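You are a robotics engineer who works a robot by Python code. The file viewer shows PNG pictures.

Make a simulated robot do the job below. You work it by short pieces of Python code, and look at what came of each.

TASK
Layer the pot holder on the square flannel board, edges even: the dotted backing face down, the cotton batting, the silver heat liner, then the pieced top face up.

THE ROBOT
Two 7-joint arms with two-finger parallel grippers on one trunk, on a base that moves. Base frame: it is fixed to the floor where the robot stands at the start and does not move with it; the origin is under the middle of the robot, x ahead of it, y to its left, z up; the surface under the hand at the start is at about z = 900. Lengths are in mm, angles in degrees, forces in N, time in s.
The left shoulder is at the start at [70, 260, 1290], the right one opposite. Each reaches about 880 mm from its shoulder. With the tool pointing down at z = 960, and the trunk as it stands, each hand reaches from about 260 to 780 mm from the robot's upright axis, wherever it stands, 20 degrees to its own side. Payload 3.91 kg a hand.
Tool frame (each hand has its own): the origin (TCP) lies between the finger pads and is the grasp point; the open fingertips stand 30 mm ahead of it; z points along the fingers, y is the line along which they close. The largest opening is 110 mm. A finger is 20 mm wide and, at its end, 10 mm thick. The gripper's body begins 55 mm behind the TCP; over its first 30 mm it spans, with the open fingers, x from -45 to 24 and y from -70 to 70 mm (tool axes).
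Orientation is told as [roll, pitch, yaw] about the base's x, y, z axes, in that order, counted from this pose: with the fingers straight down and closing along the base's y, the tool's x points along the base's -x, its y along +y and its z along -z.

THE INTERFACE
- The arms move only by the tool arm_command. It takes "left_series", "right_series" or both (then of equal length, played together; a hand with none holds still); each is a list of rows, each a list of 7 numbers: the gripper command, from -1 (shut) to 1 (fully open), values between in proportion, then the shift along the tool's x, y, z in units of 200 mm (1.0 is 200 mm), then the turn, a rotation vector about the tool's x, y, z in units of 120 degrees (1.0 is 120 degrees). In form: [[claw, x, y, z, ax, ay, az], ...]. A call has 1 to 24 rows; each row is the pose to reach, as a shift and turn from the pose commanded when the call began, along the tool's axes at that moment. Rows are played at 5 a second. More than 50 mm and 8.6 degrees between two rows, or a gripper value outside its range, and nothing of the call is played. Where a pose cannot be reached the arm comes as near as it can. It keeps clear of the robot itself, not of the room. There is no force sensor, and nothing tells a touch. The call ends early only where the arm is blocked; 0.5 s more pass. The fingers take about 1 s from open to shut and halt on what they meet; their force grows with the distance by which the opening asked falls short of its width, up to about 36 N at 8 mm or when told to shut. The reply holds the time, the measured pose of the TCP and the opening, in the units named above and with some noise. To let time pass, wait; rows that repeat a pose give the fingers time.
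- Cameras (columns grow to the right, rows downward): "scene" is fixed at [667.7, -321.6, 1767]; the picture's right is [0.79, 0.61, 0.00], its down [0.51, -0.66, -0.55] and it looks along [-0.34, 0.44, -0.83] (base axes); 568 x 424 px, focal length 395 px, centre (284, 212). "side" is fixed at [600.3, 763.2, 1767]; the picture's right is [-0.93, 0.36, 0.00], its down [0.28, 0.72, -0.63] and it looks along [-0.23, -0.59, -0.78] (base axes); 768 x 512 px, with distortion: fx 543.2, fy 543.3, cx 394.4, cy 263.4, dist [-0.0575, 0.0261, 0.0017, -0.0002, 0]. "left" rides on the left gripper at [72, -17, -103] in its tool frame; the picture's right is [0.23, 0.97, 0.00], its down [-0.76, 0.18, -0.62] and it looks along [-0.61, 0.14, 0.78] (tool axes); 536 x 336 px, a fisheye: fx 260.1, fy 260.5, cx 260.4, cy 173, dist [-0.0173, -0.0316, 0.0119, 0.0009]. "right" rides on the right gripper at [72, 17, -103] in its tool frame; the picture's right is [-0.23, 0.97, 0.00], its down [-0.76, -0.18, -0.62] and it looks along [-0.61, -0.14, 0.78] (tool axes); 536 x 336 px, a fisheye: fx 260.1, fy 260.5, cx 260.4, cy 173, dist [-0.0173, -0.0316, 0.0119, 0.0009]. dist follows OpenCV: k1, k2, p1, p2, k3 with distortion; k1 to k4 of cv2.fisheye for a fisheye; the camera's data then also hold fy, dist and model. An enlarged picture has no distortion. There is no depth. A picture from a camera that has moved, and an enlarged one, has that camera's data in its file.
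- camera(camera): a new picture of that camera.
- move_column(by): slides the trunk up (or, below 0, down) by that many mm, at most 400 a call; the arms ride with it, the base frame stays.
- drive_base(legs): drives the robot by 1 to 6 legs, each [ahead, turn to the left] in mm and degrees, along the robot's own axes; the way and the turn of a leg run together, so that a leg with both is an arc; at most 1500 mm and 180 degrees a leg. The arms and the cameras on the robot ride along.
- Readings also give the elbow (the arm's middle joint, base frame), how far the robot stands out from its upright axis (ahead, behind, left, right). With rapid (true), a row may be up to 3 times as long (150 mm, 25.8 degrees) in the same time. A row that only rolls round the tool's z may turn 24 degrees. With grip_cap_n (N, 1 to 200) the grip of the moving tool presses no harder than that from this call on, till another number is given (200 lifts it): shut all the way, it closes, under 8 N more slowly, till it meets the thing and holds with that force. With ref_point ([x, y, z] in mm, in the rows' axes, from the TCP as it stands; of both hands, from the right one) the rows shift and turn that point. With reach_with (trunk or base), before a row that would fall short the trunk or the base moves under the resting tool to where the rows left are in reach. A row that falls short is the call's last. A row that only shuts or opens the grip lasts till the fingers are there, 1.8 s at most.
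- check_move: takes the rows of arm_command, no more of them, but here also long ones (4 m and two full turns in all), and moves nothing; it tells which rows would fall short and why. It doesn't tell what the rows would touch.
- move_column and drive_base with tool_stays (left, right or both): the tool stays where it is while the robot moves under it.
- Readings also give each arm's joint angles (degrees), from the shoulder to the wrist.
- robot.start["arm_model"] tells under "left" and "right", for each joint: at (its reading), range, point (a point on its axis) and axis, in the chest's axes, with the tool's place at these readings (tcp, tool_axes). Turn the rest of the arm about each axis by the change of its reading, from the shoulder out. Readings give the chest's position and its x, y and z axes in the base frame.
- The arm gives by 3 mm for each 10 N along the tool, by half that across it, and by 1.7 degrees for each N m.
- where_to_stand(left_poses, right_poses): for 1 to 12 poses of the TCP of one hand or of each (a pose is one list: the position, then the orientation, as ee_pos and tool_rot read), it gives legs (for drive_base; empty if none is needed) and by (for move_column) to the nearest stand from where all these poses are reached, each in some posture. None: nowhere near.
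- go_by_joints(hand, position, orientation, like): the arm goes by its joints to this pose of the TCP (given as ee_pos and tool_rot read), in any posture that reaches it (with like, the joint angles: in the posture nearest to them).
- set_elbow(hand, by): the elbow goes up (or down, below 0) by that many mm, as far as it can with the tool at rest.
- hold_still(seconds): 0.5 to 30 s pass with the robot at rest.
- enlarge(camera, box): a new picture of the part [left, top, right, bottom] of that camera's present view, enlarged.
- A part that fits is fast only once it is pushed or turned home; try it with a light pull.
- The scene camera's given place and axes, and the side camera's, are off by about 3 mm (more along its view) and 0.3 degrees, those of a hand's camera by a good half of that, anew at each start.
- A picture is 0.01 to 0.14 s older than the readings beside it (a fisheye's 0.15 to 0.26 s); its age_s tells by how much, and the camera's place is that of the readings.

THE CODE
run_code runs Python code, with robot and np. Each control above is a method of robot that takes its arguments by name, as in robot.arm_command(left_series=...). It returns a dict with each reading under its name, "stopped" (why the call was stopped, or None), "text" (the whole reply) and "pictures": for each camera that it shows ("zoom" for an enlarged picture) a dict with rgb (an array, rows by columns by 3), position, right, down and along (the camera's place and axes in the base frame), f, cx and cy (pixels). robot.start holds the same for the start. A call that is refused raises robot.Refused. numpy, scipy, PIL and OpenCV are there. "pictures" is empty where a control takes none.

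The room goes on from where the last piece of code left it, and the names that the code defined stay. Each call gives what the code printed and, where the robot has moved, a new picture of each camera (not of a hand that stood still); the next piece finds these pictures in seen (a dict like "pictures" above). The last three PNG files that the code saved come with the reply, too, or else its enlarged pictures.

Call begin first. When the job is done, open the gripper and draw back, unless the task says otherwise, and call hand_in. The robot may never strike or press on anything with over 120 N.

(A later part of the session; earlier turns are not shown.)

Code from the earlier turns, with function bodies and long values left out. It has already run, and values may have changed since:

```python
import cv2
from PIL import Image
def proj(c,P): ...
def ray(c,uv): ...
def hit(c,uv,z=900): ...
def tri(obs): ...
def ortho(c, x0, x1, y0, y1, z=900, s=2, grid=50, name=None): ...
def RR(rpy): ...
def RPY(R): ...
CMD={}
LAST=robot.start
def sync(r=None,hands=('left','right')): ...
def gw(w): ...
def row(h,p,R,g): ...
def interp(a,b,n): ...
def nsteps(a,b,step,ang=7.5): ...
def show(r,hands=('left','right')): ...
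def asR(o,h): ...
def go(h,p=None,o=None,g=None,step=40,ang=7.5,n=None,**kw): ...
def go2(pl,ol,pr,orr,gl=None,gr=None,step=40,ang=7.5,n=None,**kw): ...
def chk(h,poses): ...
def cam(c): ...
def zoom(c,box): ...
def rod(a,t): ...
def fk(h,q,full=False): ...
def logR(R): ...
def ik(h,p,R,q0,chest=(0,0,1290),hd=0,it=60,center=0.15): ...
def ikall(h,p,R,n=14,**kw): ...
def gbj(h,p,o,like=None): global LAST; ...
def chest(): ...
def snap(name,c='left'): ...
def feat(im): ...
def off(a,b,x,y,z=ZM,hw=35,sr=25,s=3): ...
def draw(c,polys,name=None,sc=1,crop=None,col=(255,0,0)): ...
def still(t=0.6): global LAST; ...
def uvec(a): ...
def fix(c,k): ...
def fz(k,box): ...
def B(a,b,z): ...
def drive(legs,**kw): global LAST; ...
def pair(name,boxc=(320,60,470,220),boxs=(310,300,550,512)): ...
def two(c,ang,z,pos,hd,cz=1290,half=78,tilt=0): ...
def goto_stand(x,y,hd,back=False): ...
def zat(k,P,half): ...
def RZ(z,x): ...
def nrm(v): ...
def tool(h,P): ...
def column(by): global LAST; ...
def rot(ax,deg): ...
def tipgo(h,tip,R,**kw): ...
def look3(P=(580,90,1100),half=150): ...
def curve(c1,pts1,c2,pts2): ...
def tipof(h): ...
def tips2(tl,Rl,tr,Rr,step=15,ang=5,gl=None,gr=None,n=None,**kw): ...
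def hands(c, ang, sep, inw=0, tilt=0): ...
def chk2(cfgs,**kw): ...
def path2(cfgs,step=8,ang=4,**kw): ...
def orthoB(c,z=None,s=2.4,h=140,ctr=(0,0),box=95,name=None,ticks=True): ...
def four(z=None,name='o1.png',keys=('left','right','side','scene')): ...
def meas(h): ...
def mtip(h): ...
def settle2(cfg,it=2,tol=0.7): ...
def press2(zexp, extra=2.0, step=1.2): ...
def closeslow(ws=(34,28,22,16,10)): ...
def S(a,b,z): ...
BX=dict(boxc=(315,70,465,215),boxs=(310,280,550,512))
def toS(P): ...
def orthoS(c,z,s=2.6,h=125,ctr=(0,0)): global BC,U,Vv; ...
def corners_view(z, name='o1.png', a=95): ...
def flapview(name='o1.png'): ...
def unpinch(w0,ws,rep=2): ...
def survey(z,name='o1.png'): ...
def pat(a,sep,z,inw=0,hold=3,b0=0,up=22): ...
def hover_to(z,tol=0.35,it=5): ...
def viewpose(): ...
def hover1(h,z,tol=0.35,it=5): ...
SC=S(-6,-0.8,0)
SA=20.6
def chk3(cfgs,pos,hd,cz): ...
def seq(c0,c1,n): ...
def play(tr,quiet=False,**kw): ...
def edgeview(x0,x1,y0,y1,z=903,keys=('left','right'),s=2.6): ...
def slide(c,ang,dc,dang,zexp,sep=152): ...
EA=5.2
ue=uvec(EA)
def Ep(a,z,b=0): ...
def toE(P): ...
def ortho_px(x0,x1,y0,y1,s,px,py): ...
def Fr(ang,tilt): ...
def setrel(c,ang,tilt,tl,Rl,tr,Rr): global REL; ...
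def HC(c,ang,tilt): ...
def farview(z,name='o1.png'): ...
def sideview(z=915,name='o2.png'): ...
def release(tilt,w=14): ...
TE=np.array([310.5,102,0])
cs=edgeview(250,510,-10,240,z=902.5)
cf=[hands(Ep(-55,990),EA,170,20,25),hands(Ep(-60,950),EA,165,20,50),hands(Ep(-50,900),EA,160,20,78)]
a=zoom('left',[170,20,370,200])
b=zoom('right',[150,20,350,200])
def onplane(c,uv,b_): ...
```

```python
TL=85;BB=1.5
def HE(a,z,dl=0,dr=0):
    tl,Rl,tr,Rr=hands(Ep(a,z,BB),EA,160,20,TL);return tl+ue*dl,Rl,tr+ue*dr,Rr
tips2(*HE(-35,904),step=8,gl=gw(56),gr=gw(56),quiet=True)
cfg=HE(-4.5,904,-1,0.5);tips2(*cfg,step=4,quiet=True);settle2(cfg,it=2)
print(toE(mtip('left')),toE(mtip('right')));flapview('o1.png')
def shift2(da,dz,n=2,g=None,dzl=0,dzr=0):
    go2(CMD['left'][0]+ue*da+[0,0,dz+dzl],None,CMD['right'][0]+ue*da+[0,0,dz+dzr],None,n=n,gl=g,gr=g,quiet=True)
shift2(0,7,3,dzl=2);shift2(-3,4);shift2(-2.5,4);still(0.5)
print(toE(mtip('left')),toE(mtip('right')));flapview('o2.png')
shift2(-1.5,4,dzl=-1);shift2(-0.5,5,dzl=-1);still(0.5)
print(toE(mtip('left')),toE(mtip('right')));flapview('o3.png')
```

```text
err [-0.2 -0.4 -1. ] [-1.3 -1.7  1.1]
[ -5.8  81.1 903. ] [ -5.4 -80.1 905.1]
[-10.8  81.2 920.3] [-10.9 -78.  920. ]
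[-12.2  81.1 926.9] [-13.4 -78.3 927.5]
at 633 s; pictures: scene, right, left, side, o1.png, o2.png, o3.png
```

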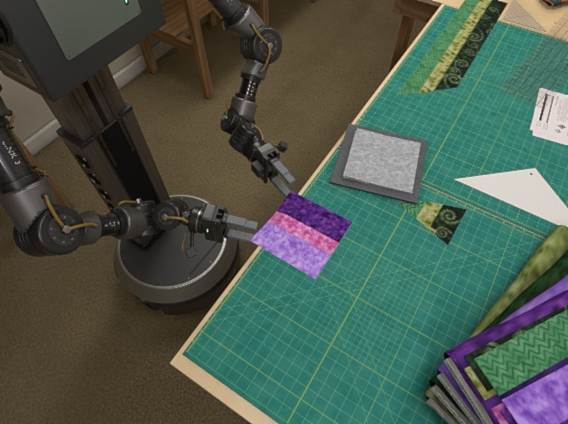

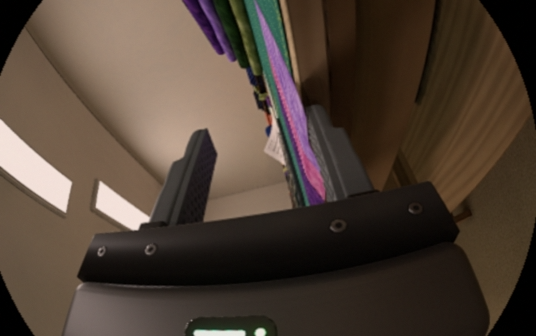

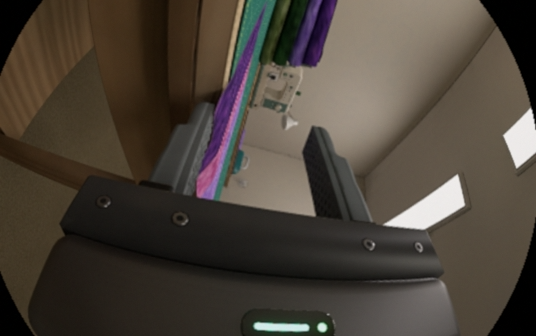

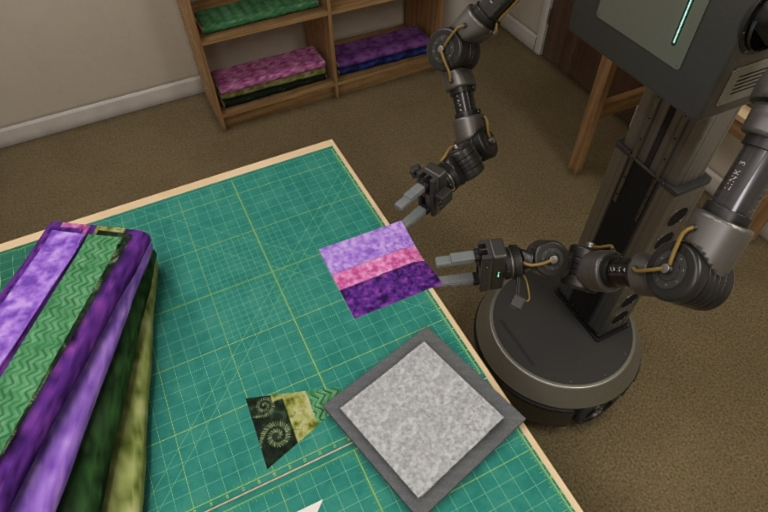

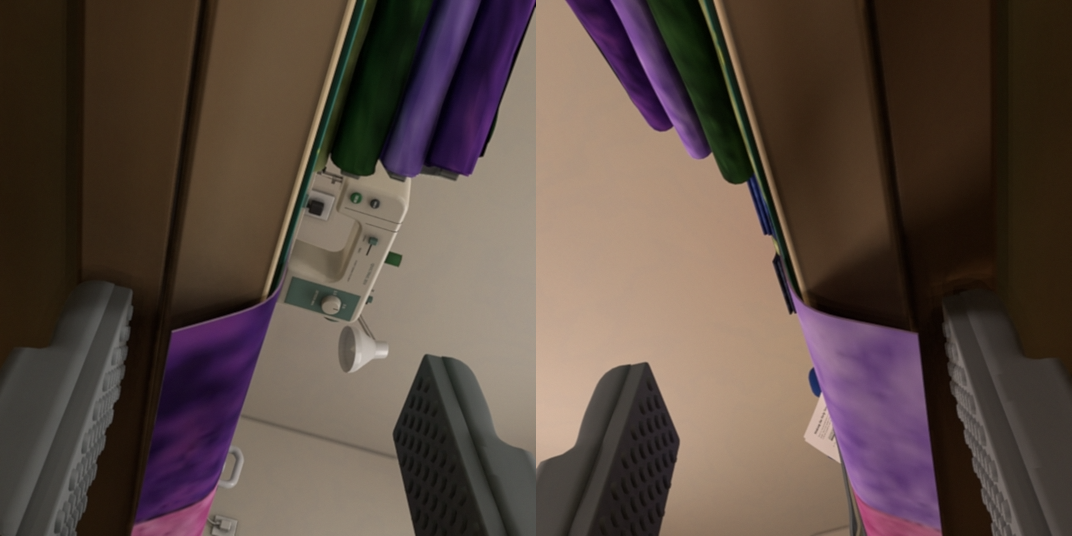

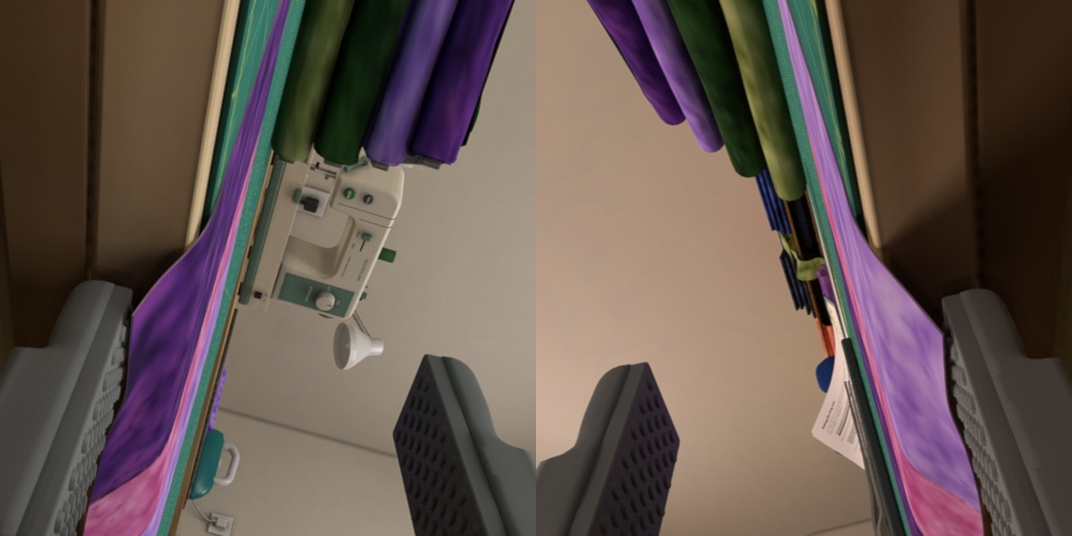

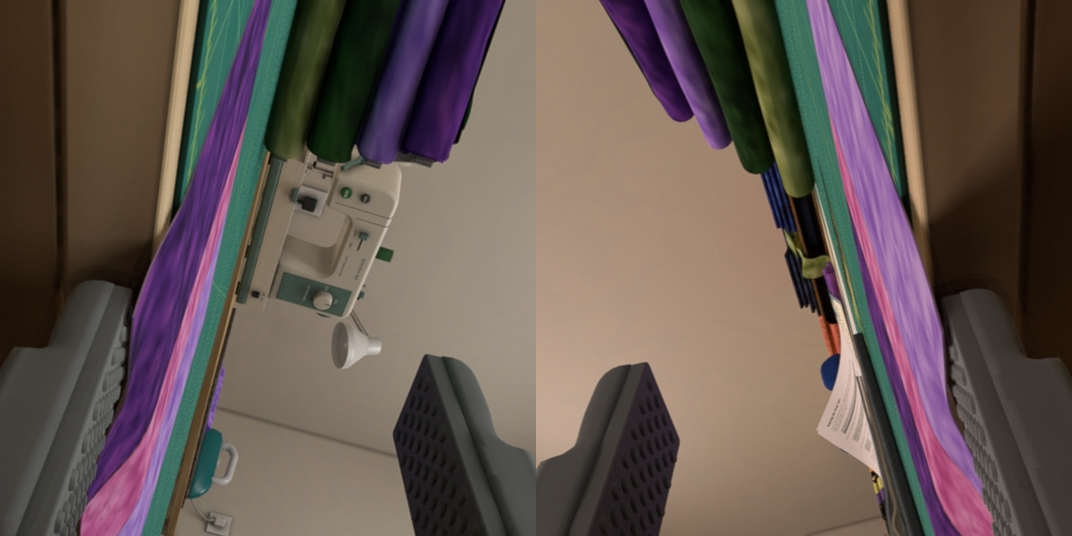

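```python
for h in ['left','right']: print(h, toE(mtip(h)), CMD[h][2] if len(CMD[h])>2 else None)
still(0.5)
flapview('f0.png')
```

```text
left [-12.2  81.1 926.9] None
right [-13.4 -78.3 927.5] None
at 634 s; pictures: scene, side, f0.png
```

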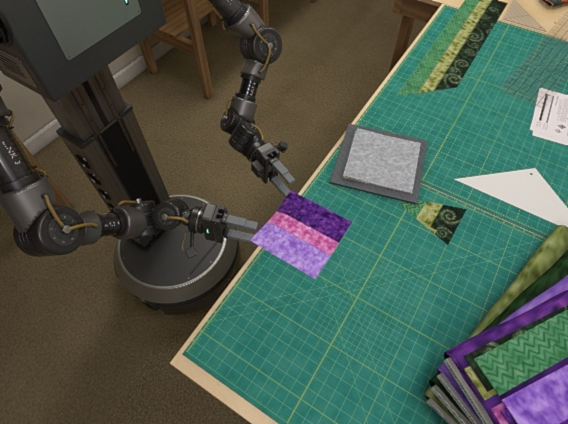

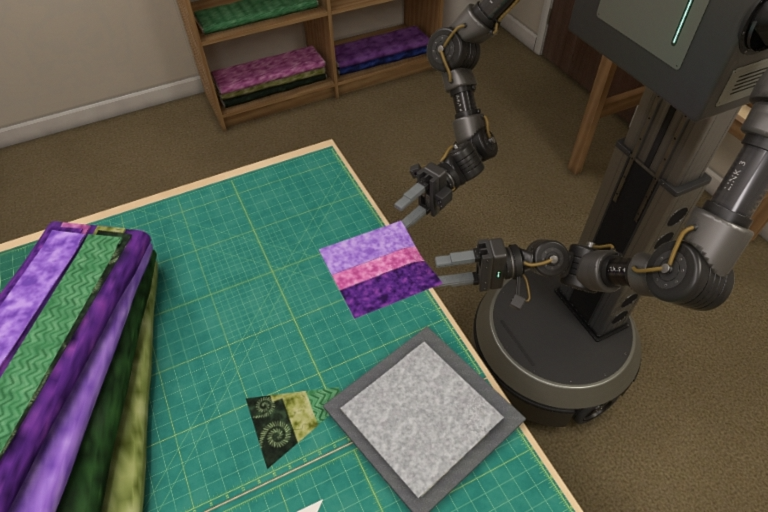

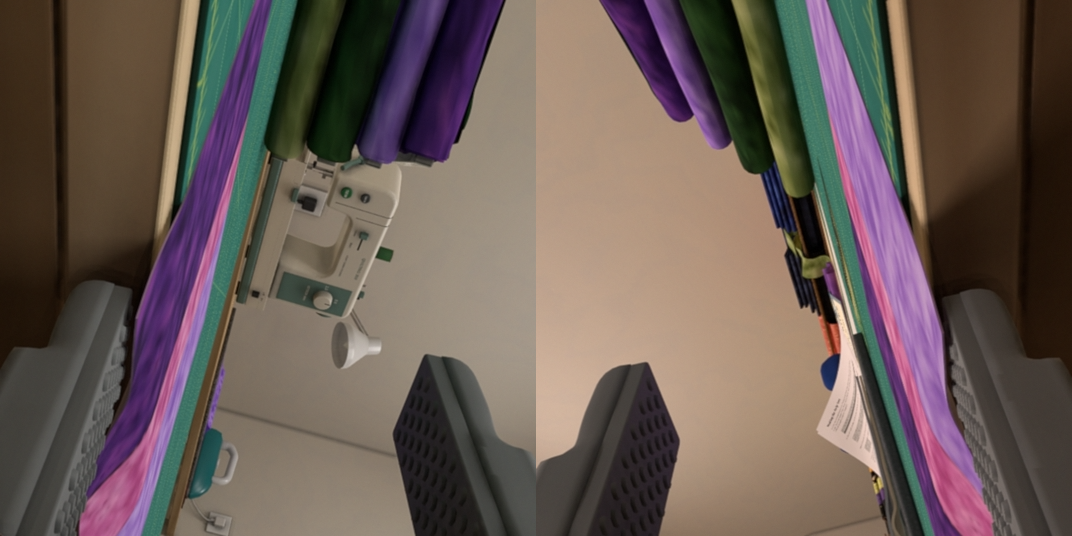

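```python
shift2(0,1.5,n=2)
go2(CMD['left'][0]+ue*6.5,None,CMD['right'][0]+ue*8.5,None,n=4,quiet=True)
still(0.8)
for h in ['left','right']: print(h, toE(mtip(h)))
flapview('f0.png')
print(BX)
```

```text
left [ -7.7  82.7 929.4]
right [ -3.1 -79.7 930.6]
{'boxc': (315, 70, 465, 215), 'boxs': (310, 280, 550, 512)}
at 636 s; pictures: scene, right, left, side, f0.png
```

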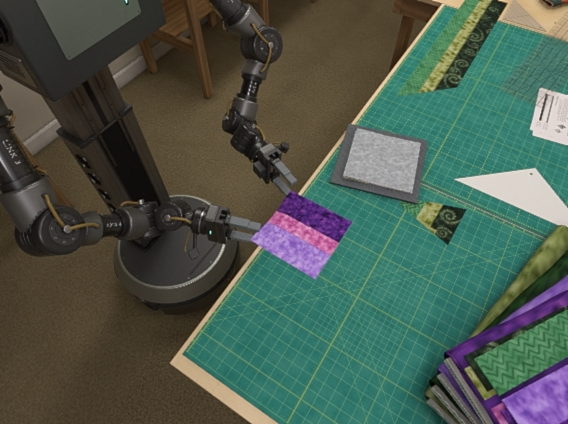

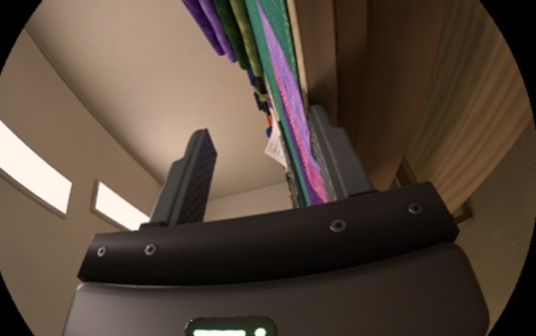

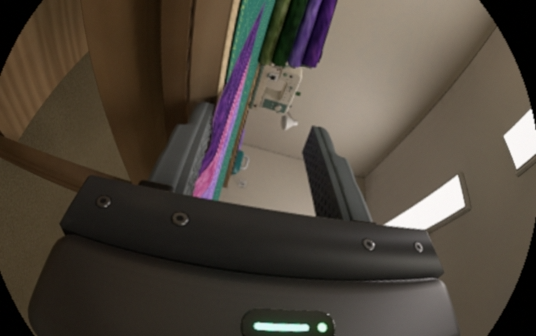

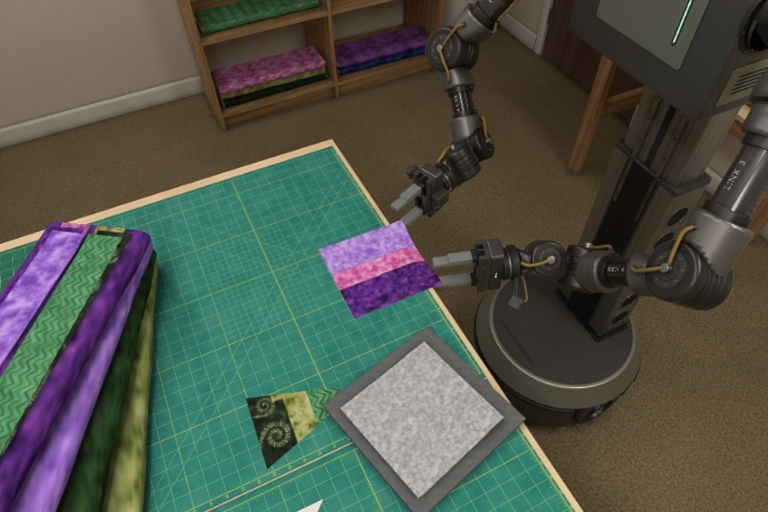

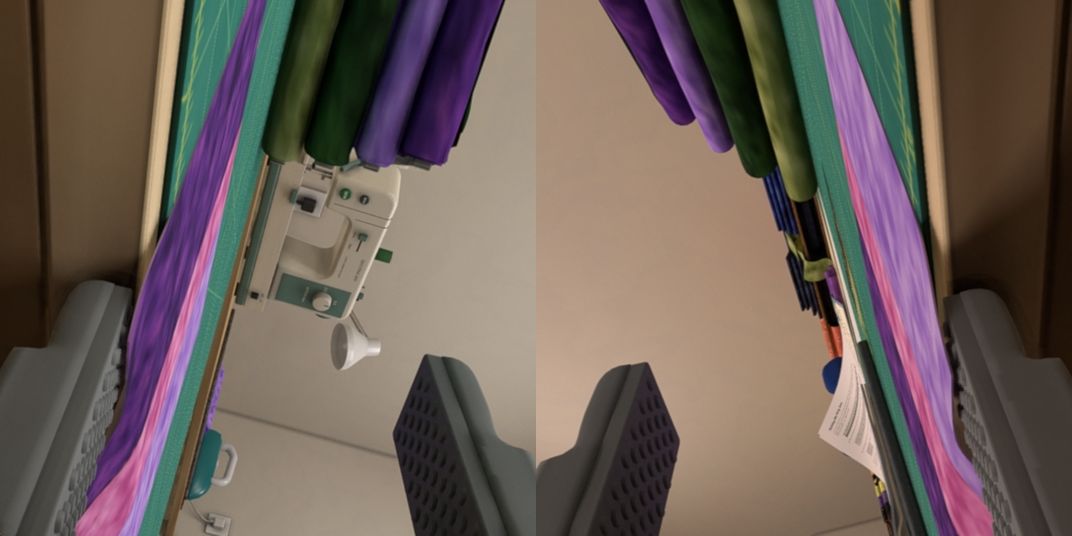

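```python
go2(CMD['left'][0]+ue*2.5,None,CMD['right'][0],None,n=2,quiet=True)
still(0.6)
for h in ['left','right']: print(h, toE(mtip(h)))
for w in (50,44,38,32,26,20):
    shift2(-0.2,-3,n=2,g=gw(w))
still(0.7)
for h in ['left','right']: print(h, toE(mtip(h)))
flapview('f0.png')
```

```text
left [ -3.5  83.1 928.3]
right [ -3.1 -79.7 930.5]
left [ -4.2  81.7 910.6]
right [ -4.8 -78.6 912.7]
at 643 s; pictures: scene, right, left, side, f0.png
```

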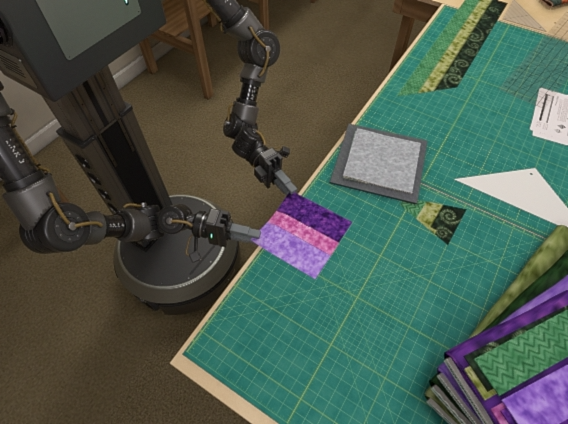

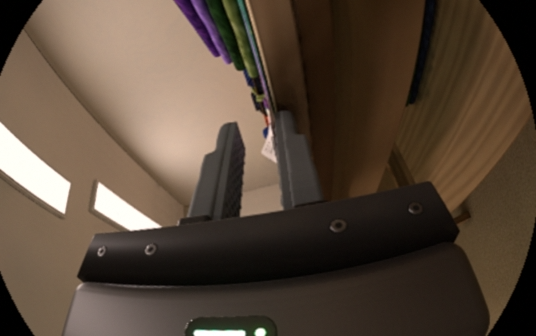

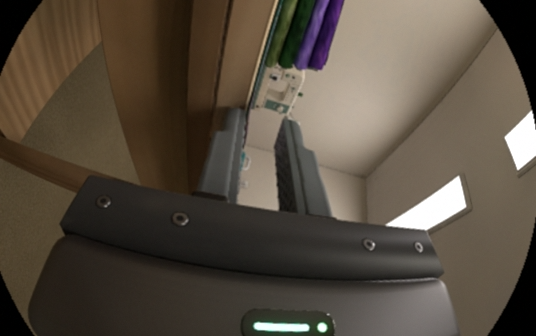

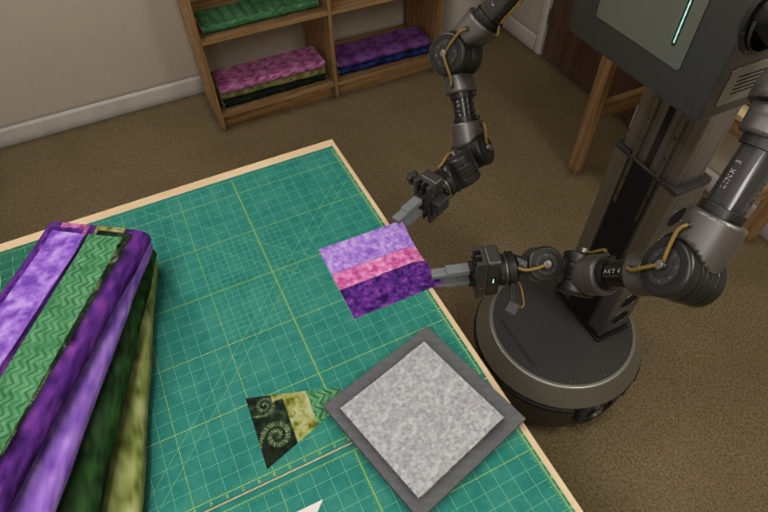

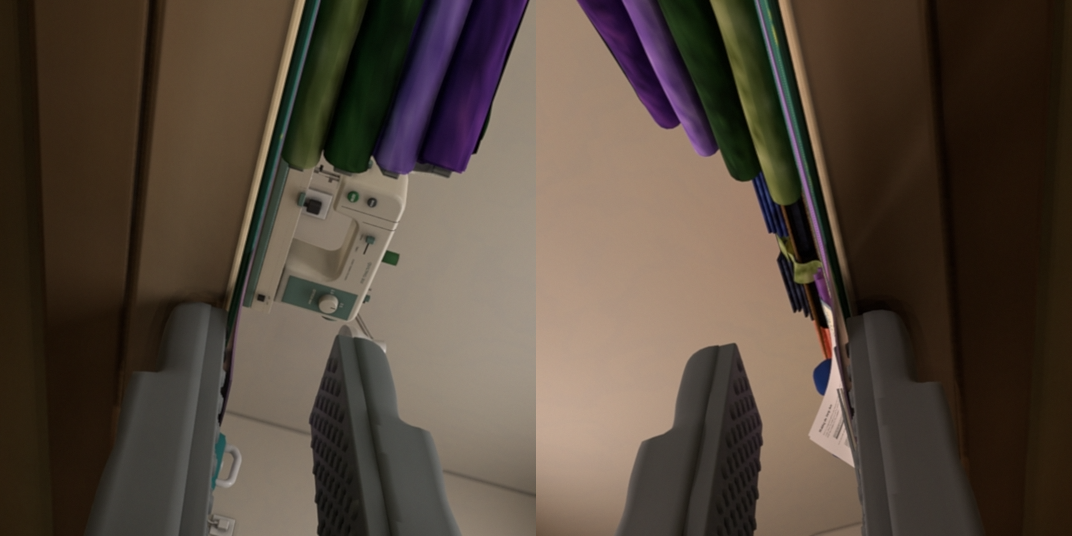

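```python
for w in (15,10,5):
    shift2(-0.3,-2.2,n=2,g=gw(w),dzr=-0.5)
shift2(-0.2,-1.8,n=4,g=-1,dzr=-0.5)
still(1.0)
for h in ['left','right']: print(h, toE(mtip(h)))
print(LAST['text'][-900:])
a=fz('scene',(235,175,370,290)); b=fz('side',(305,200,475,330))
Image.fromarray(a['rgb']).save('a.png');Image.fromarray(b['rgb']).save('b.png')
```

```text
left [ -5.4  81.  902.5]
right [ -6.6 -78.4 900.3]
time_s: 648.4
left_ee_pos: [268.9, 189.9, 904.8]
left_tool_rot: [85.6, -1.9, -104.9]
left_grip_width: 1.7
left_joint angles: [34.9, 18.8, -109.7, 71.8, 66.5, -21.1, -36.1]
left_elbow: [-24.8, 432.0, 1080.2]
right_ee_pos: [284.1, 10.4, 902.8]
right_tool_rot: [-85.3, -1.6, 115.4]
right_grip_width: 1.6
right_joint angles: [34.9, 19.5, -109.3, 72.2, 65.5, -20.3, -36.0]
right_elbow: [34.3, -281.1, 1082.0]
trunk travel left (down, up): [-898.0, 42.0]
robot x, y, heading: [-266.6, 55.5, 4.8]
stands out: [577.0, 284.0, 435.0, 440.0]
chest position: [-265.3, 55.1, 1388.1]
chest axes: [[0.9963, 0.0862, -0.0001], [-0.0862, 0.9963, 0.0], [0.0001, 0.0, 1.0]]
at 648 s; pictures: scene, right, left, side, a.png, b.png
```

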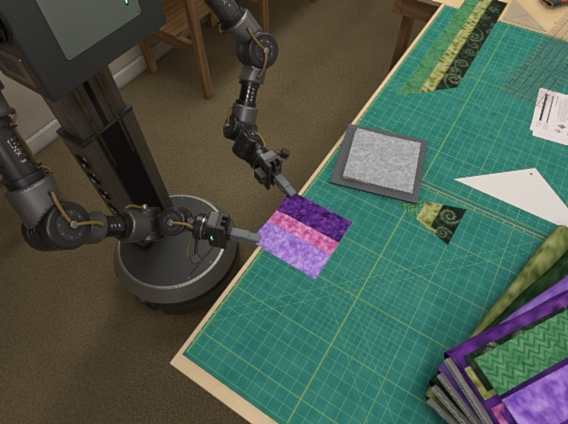

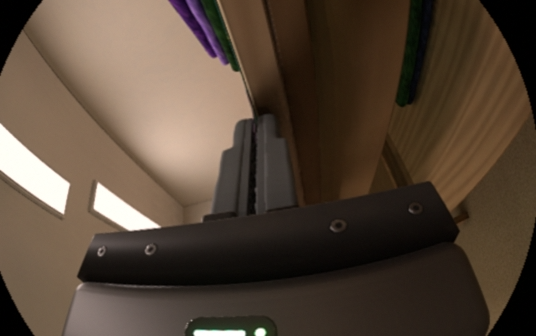

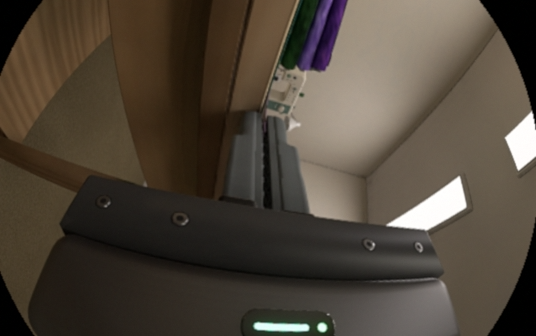

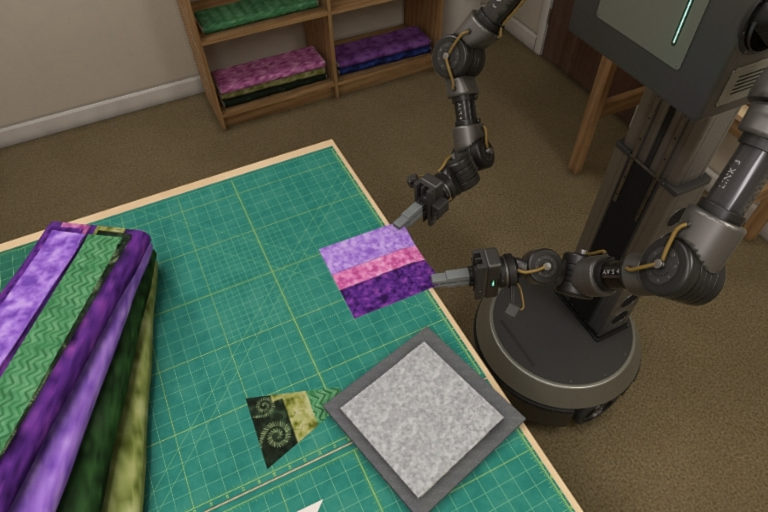

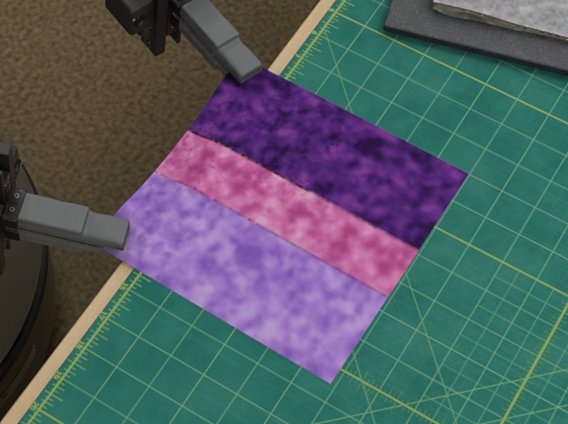

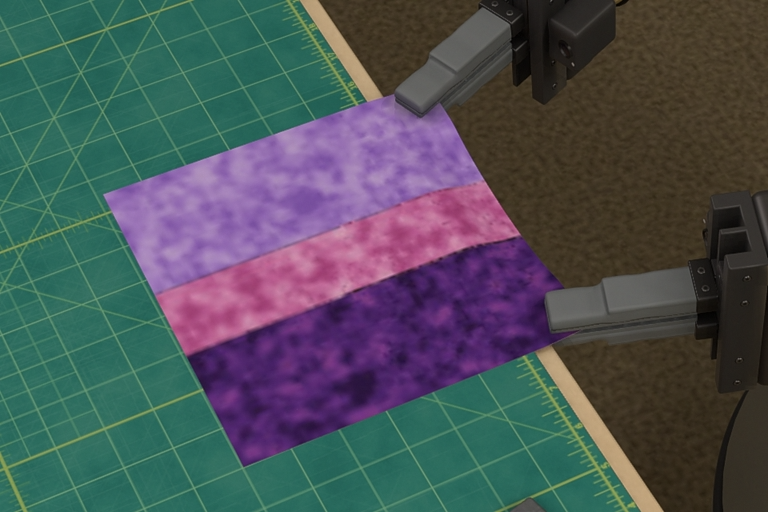

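```python
for nm,pa,pb in [('farL',(467,175),(244,466)),('farR',(331,383),(104,194))]:
    A=hit(a,pa,902.5);B=hit(b,pb,902.5)
    print(nm,toE(A),toE(B))
for nm,c_,p in [('nearL side',b,(574,333)),('nearR scene',a,(114,252)),('near seam L scene',a,(190,130)),('near seam R scene',a,(157,174)),('near seam L side',b,(521,237)),('near seam R side',b,(484,182)),('edgeL side',b,(540,347)),('edgeR scene',a,(133,264)),('edgeR side',b,(385,97)),('edgeL scene',a,(275,74))]:
    print(nm,toE(hit(c_,p,902.5)))
for h in ['left','right']: print(h, toE(mtip(h)), toE(tipof(h)))
print(np.round(REL[0],1),np.round(REL[2],1))
```

```text
farL [167.8  92.  902.5] [166.3  93.5 902.5]
farR [165.7 -95.5 902.5] [164.1 -98.3 902.5]
nearL side [-15.6  93.6 902.5]
nearR scene [ -6.1 -91.1 902.5]
near seam L scene [-16.7  20.  902.5]
near seam R scene [-16.1 -23.6 902.5]
near seam L side [-21.4  26.2 902.5]
near seam R side [-21.7 -16.2 902.5]
edgeL side [  4.   93.8 902.5]
edgeR scene [  9.9 -91.8 902.5]
edgeR side [ -1.4 -95.8 902.5]
edgeL scene [  9.   94.9 902.5]
left [ -5.4  81.  902.5] [ -5.7  81.1 903.3]
right [ -6.6 -78.4 900.3] [ -5.5 -78.4 901. ]
[ 0.  82.8  3.7] [  0.  -77.8  -3.7]
at 648 s; pictures: none, as the robot has not moved
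```

```python
CA=4.5
c0=Ep(-6,901.4,0.3)
setrel(c0,CA,85,mtip('left'),CMD['left'][1],mtip('right'),CMD['right'][1])
REL[0][0]=0;REL[2][0]=0
print(REL[0],REL[2])
cf=[HC(Ep(-5,912,0.3),CA,83),HC(Ep(5,950,0.3),CA,65),HC(Ep(20,1000,0.3),CA,50),HC(Ep(40,1050,0.3),CA,35),HC(Ep(40,1110,0.3),CA,20)]
print(chk2(cf))
path2(cf[:3],step=6,ang=3,quiet=True)
still(0.6)
print(LAST['left_grip_width'],LAST['right_grip_width'])
```

```text
[ 1.1 80.7  0.5] [ -1.  -78.7  -0.5]
[ 0.         80.65881492  0.47843697] [  0.         -78.74271063  -0.49575379]
[305. 103. 912.] [39, 39]
[315. 104. 950.] [44, 45]
[ 330.  105. 1000.] [37, 37]
[ 350.  107. 1050.] [29, 30]
[ 350.  107. 1110.] [24, 24]
None
1.7 1.6
at 653 s; pictures: scene, right, left, side
```

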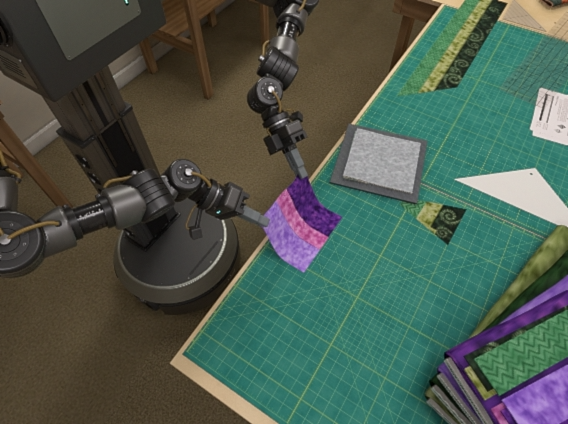

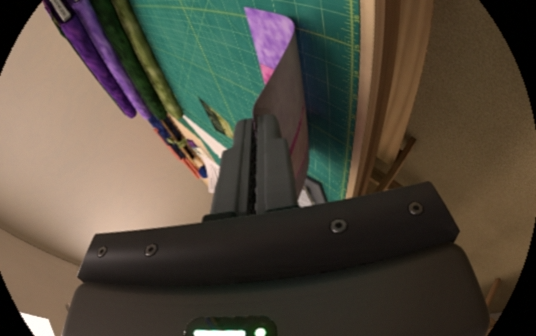

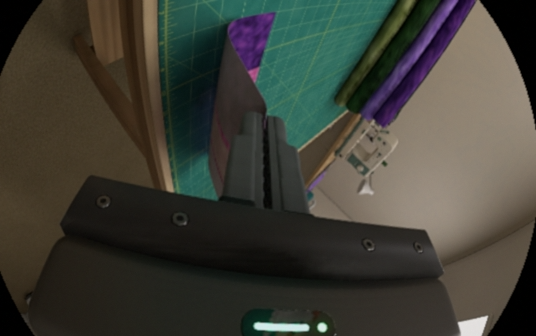

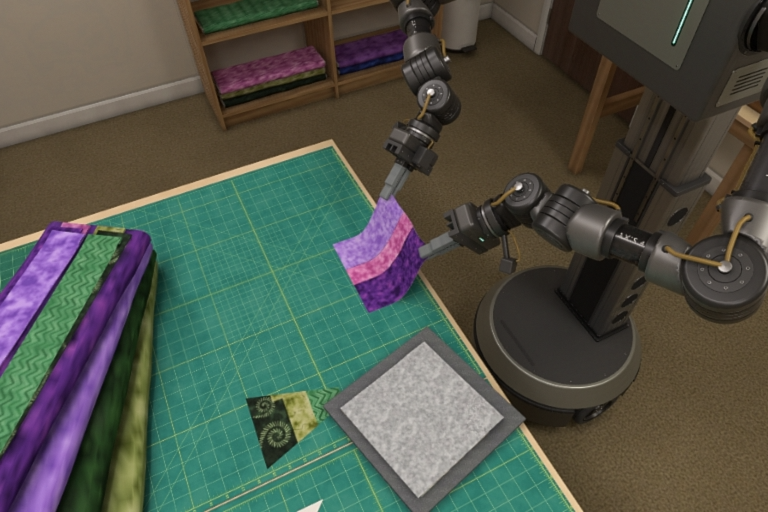

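```python
path2(cf[3:],step=8,ang=3,quiet=True)
still(0.6)
print(LAST['left_grip_width'],LAST['right_grip_width'])
print(SC, SA)
print(LAST['text'][-700:])
```

```text
1.7 1.6
[425.79881718 435.16827679   0.        ] 20.6
time_s: 657.7
left_ee_pos: [333.3, 197.7, 1136.9]
left_tool_rot: [21.2, -18.1, -92.1]
left_grip_width: 1.7
left_joint angles: [81.2, 24.1, -77.3, 92.4, -72.7, -17.0, 58.5]
left_elbow: [121.4, 479.3, 1339.2]
right_ee_pos: [347.8, 15.6, 1137.2]
right_tool_rot: [-21.3, -19.2, 102.1]
right_grip_width: 1.6
right_joint angles: [80.2, 25.0, -75.8, 93.0, -72.7, -16.8, 58.0]
right_elbow: [186.7, -298.5, 1335.7]
trunk travel left (down, up): [-898.0, 42.0]
robot x, y, heading: [-266.6, 55.5, 4.8]
stands out: [647.0, 284.0, 460.0, 466.0]
chest position: [-265.7, 54.5, 1388.5]
chest axes: [[0.9963, 0.0862, -0.0002], [-0.0862, 0.9963, 0.0], [0.0002, 0.0, 1.0]]
at 658 s; pictures: scene, right, left, side
```

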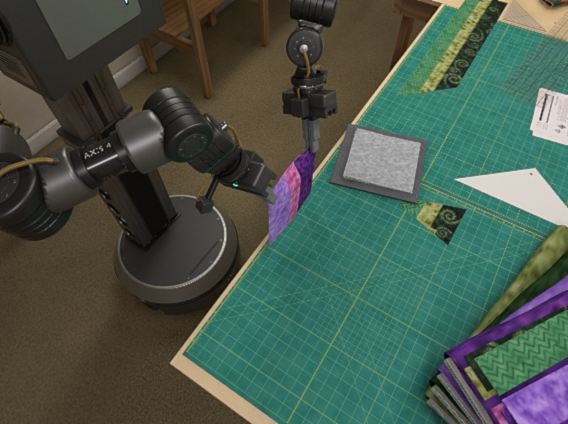

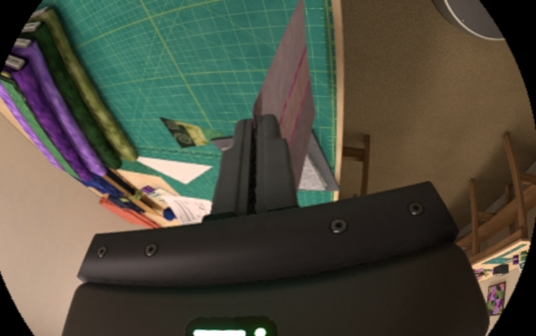

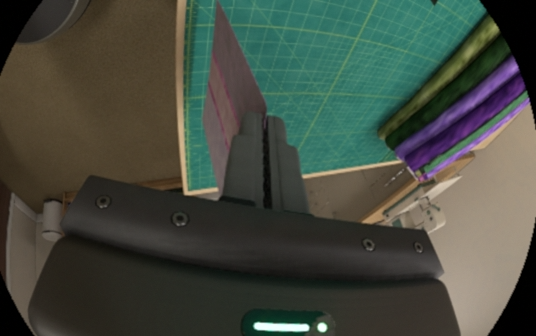

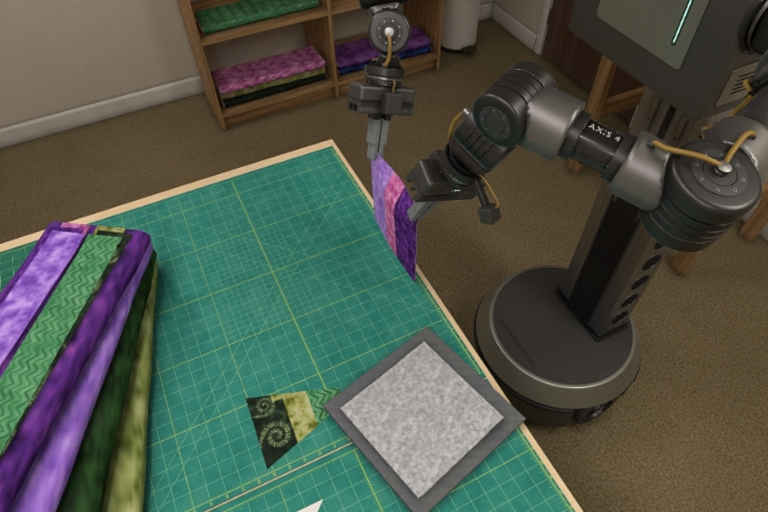

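```python
cfc=HC(Ep(-10,1130,0.3),CA,15)
chk2([cfc])
path2([cfc],step=6,ang=3,quiet=True)
still(0.5)
goto_stand(-55,100,33)
print(LAST['left_grip_width'],LAST['right_grip_width'])
```

```text
[ 300.  102. 1130.] [24, 24]
[[0.0, 7.2], [215.8, 0.0], [0.0, 21.0]]
[-55.6, 101.1, 33.0] [-59.6, 101.1, 1401.9] [605.0, 284.0, 462.0, 470.0]
left [364.2, 480.2, 1157.9] [15.9, -18.6, -62.7] w 1.7 cmd [ 364.2  480.2 1157.9] J [86.7, 25.9, -84.6, 101.7, -71.7, -10.7, 70.2]
right [461.0, 327.9, 1156.6] [-15.8, -19.7, 128.3] w 1.6 cmd [ 461.   327.9 1156.6] J [85.5, 27.1, -83.1, 102.6, -71.6, -11.0, 69.9]
1.7 1.6
at 666 s; pictures: scene, right, left, side
```

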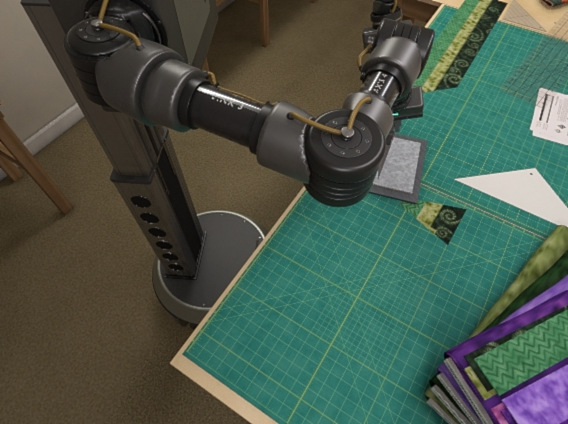

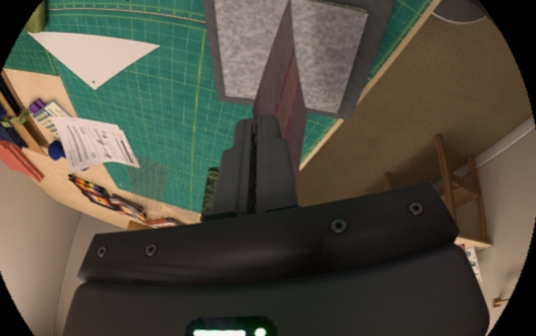

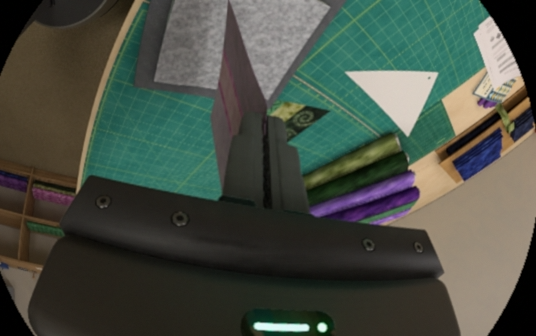

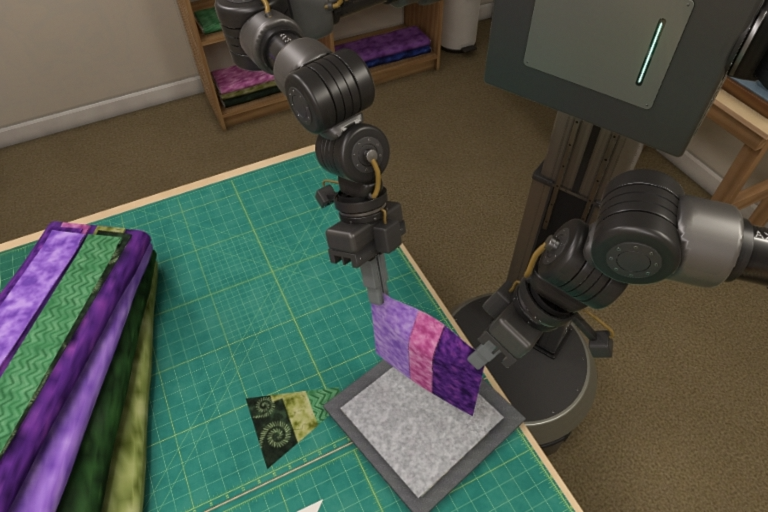

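```python
r=robot.move_column(by=-54,tool_stays='both');print(r['stopped'])
r=still(0.6);sync(r);print(r['chest position'])
print(toS(mtip('left')),toS(mtip('right')), np.linalg.norm(mtip('left')-mtip('right')))
cfs=[HC(S(0,1,1130),SA,10),HC(S(105,1,1110),SA,0),HC(S(105,1,1090),SA,0),HC(S(50,1,1067),SA,-5),HC(S(-4,1,1004),SA,15),HC(S(-69,1,931),SA,36)]
chk2(cfs)
```

```text
None
[-59.1, 100.0, 1348.6]
[ -32.3   55.9 1130.1] [ 4.0000e-01 -1.0100e+02  1.1292e+03] 160.237688204532
[ 425.  437. 1130.] [23, 23]
[ 523.  474. 1110.] [2, 21]
[ 523.  474. 1090.] [2, 21]
[ 472.  455. 1067.] [21, 22]
[ 421.  436. 1004.] [26, 24]
[361. 413. 931.] [34, 23]
at 668 s; pictures: scene, side
```

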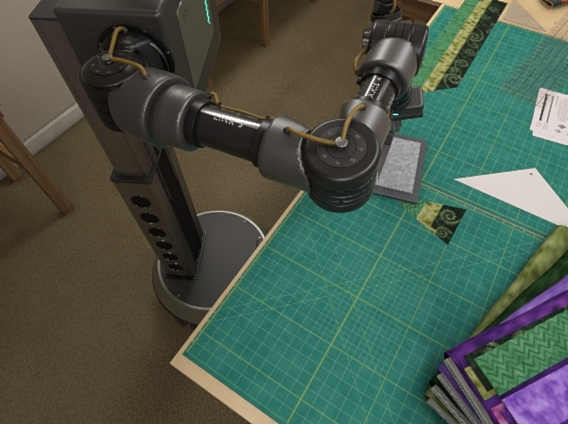

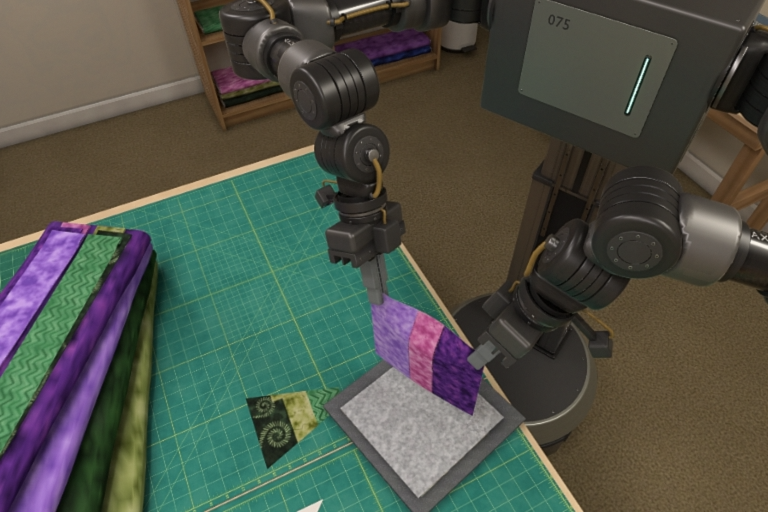

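```python
chk2([HC(S(108,1,1100),SA,t) for t in (2,4,6,8)])
path2([HC(S(0,1,1125),SA,10),HC(S(108,1,1105),SA,6)],step=6,ang=2,quiet=True)
still(2.0)
print(toS(mtip('left')),toS(mtip('right')))
print(LAST['text'][-700:])
b=fz('side',(300,330,520,512));Image.fromarray(b['rgb']).save('b.png')
a=fz('scene',(335,90,465,220));Image.fromarray(a['rgb']).save('a.png')
```

```text
[ 526.  475. 1100.] [6, 21]
[ 526.  475. 1100.] [13, 21]
[ 526.  475. 1100.] [20, 22]
[ 526.  475. 1100.] [24, 22]
[ 107.3   83.2 1106. ] [ 108.   -77.7 1106. ]
time_s: 677.0
left_ee_pos: [490.6, 559.0, 1134.1]
left_tool_rot: [6.5, -19.3, -71.2]
left_grip_width: 1.7
left_joint angles: [97.8, -4.3, -122.7, 25.7, -64.6, 48.8, 28.7]
left_elbow: [200.2, 513.9, 1382.4]
right_ee_pos: [555.1, 389.4, 1133.9]
right_tool_rot: [-6.7, -20.6, 112.8]
right_grip_width: 1.6
right_joint angles: [96.4, 15.0, -96.9, 66.0, -66.0, 11.1, 65.8]
right_elbow: [489.2, 66.7, 1388.2]
trunk travel left (down, up): [-858.0, 82.0]
robot x, y, heading: [-55.6, 101.1, 33.0]
stands out: [770.0, 284.0, 323.0, 403.0]
chest position: [-59.3, 101.5, 1347.8]
chest axes: [[0.839, 0.5441, -0.0002], [-0.5441, 0.839, 0.0], [0.0002, 0.0001, 1.0]]
at 677 s; pictures: scene, right, left, side, b.png, a.png
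```

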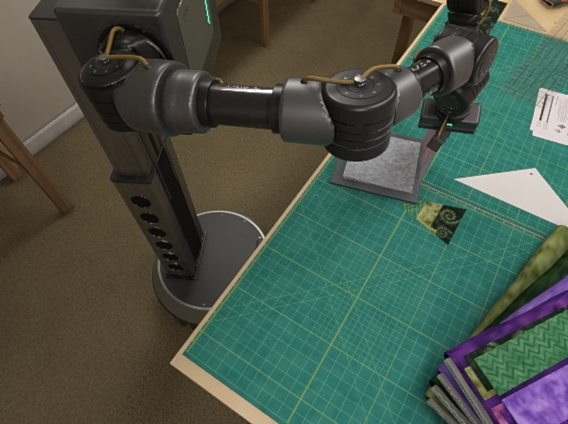

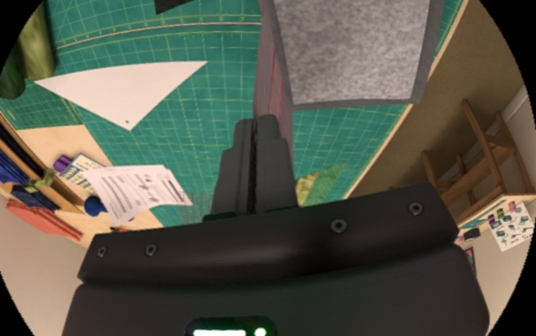

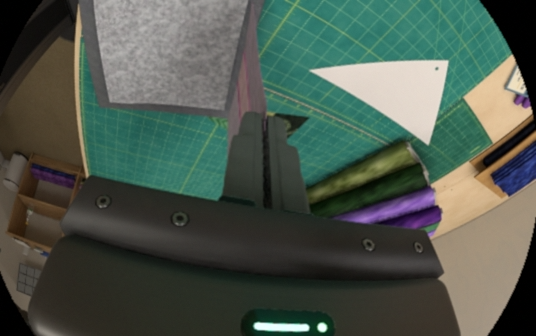

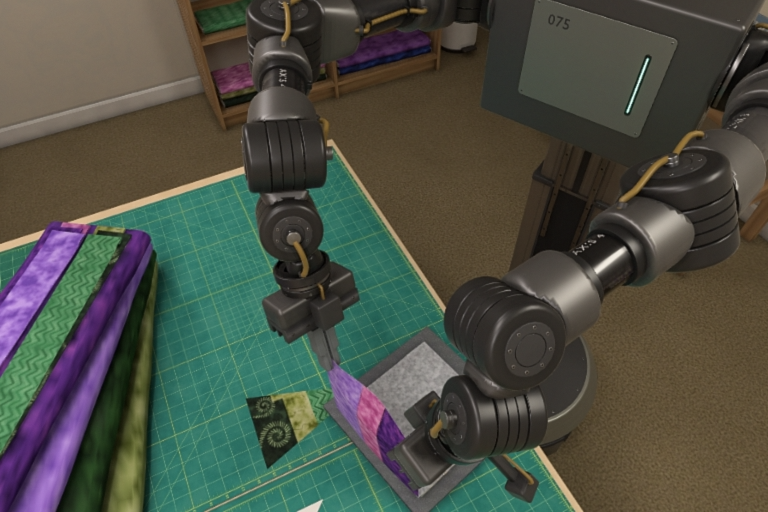

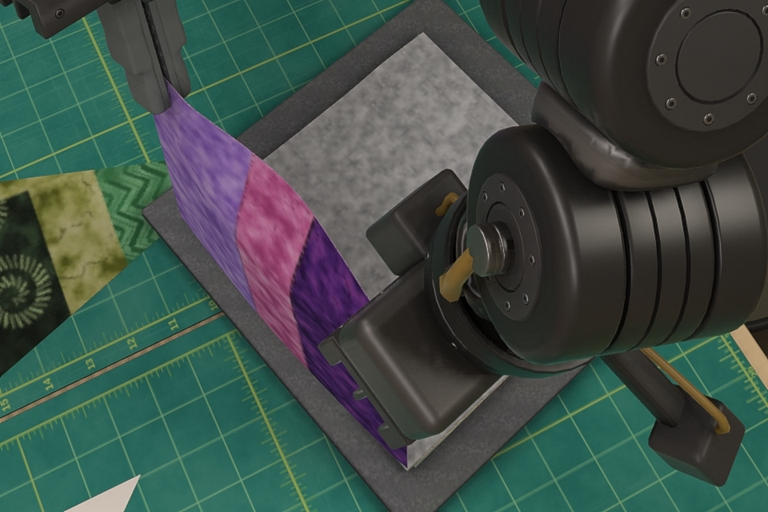

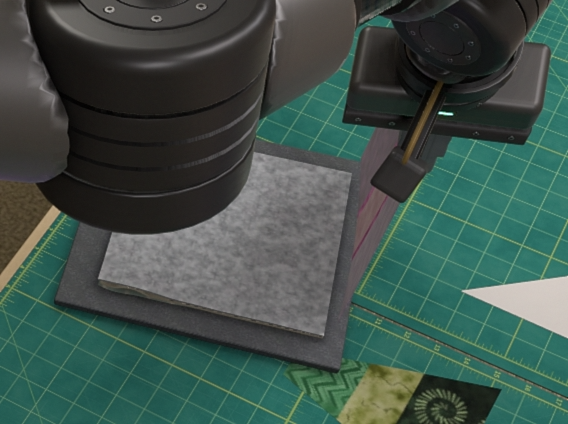

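```python
P,e=tri([(a,(350,305)),(b,(180,213))]);print('R',toS(P),e)
print('R side@934',toS(hit(b,(180,213),934)),'scene',toS(hit(a,(350,305),934)))
print('L side@934',toS(hit(b,(407,467),934)))
print('mid',toS(hit(b,(251,305),934)),toS(hit(b,(306,367),934)))
# stack corners in these views
print('stack farR scene',toS(hit(a,(323,335),916)),'farL scene',toS(hit(a,(351,171),916)),'nearR scene',toS(hit(a,(99,281),918)))
print('stack nearR side',toS(hit(b,(423,32),918)),'farL side',toS(hit(b,(409,469),916)))
```

```text
R [105.6 -87.5 949.1] [array([-1.1, -0.7]), array([-1.6,  0.7])]
R side@934 [101.4 -93.5 934. ] scene [109.4 -74.8 934. ]
L side@934 [ 99.1  98.8 934. ]
mid [105.2 -23.2 934. ] [104.7  23.7 934. ]
stack farR scene [ 95. -97. 916.] farL scene [ 97.1  94.8 916. ] nearR scene [-92.5 -96.8 918. ]
stack nearR side [-97.2 -94.1 918. ] farL side [ 95.1  97.  916. ]
at 677 s; pictures: none, as the robot has not moved
```

```python
BT=-0.5
def look(name='b.png'):
    b=fz('side',(300,345,500,512));a=fz('scene',(335,110,455,215))
    A=cv2.resize(a['rgb'],None,fx=512/424,fy=512/424)
    Image.fromarray(np.hstack([A[:512],b['rgb']])).save(name);return a,b
chk2([HC(S(111,BT,1090),SA,6),HC(S(111,BT,1081),SA,6),HC(S(100,BT,1078),SA,4),HC(S(88,BT,1074),SA,2)])
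path2([HC(S(111,BT,1092),SA,6)],step=3,ang=2,quiet=True)
still(1.0)
path2([HC(S(111,BT,1083),SA,6),HC(S(108,BT,1080),SA,5),HC(S(100,BT,1078),SA,4),HC(S(88,BT,1075),SA,2)],step=2.5,ang=2,quiet=True)
still(0.8)
print(toS(mtip('left')),toS(mtip('right')))
a,b=look()
```

```text
[ 530.  475. 1090.] [19, 22]
[ 530.  475. 1081.] [19, 22]
[ 519.  471. 1078.] [20, 22]
[ 508.  467. 1074.] [21, 22]
[  87.9   80.7 1076. ] [  86.8  -79.3 1073.5]
at 684 s; pictures: scene, right, left, side, b.png
```

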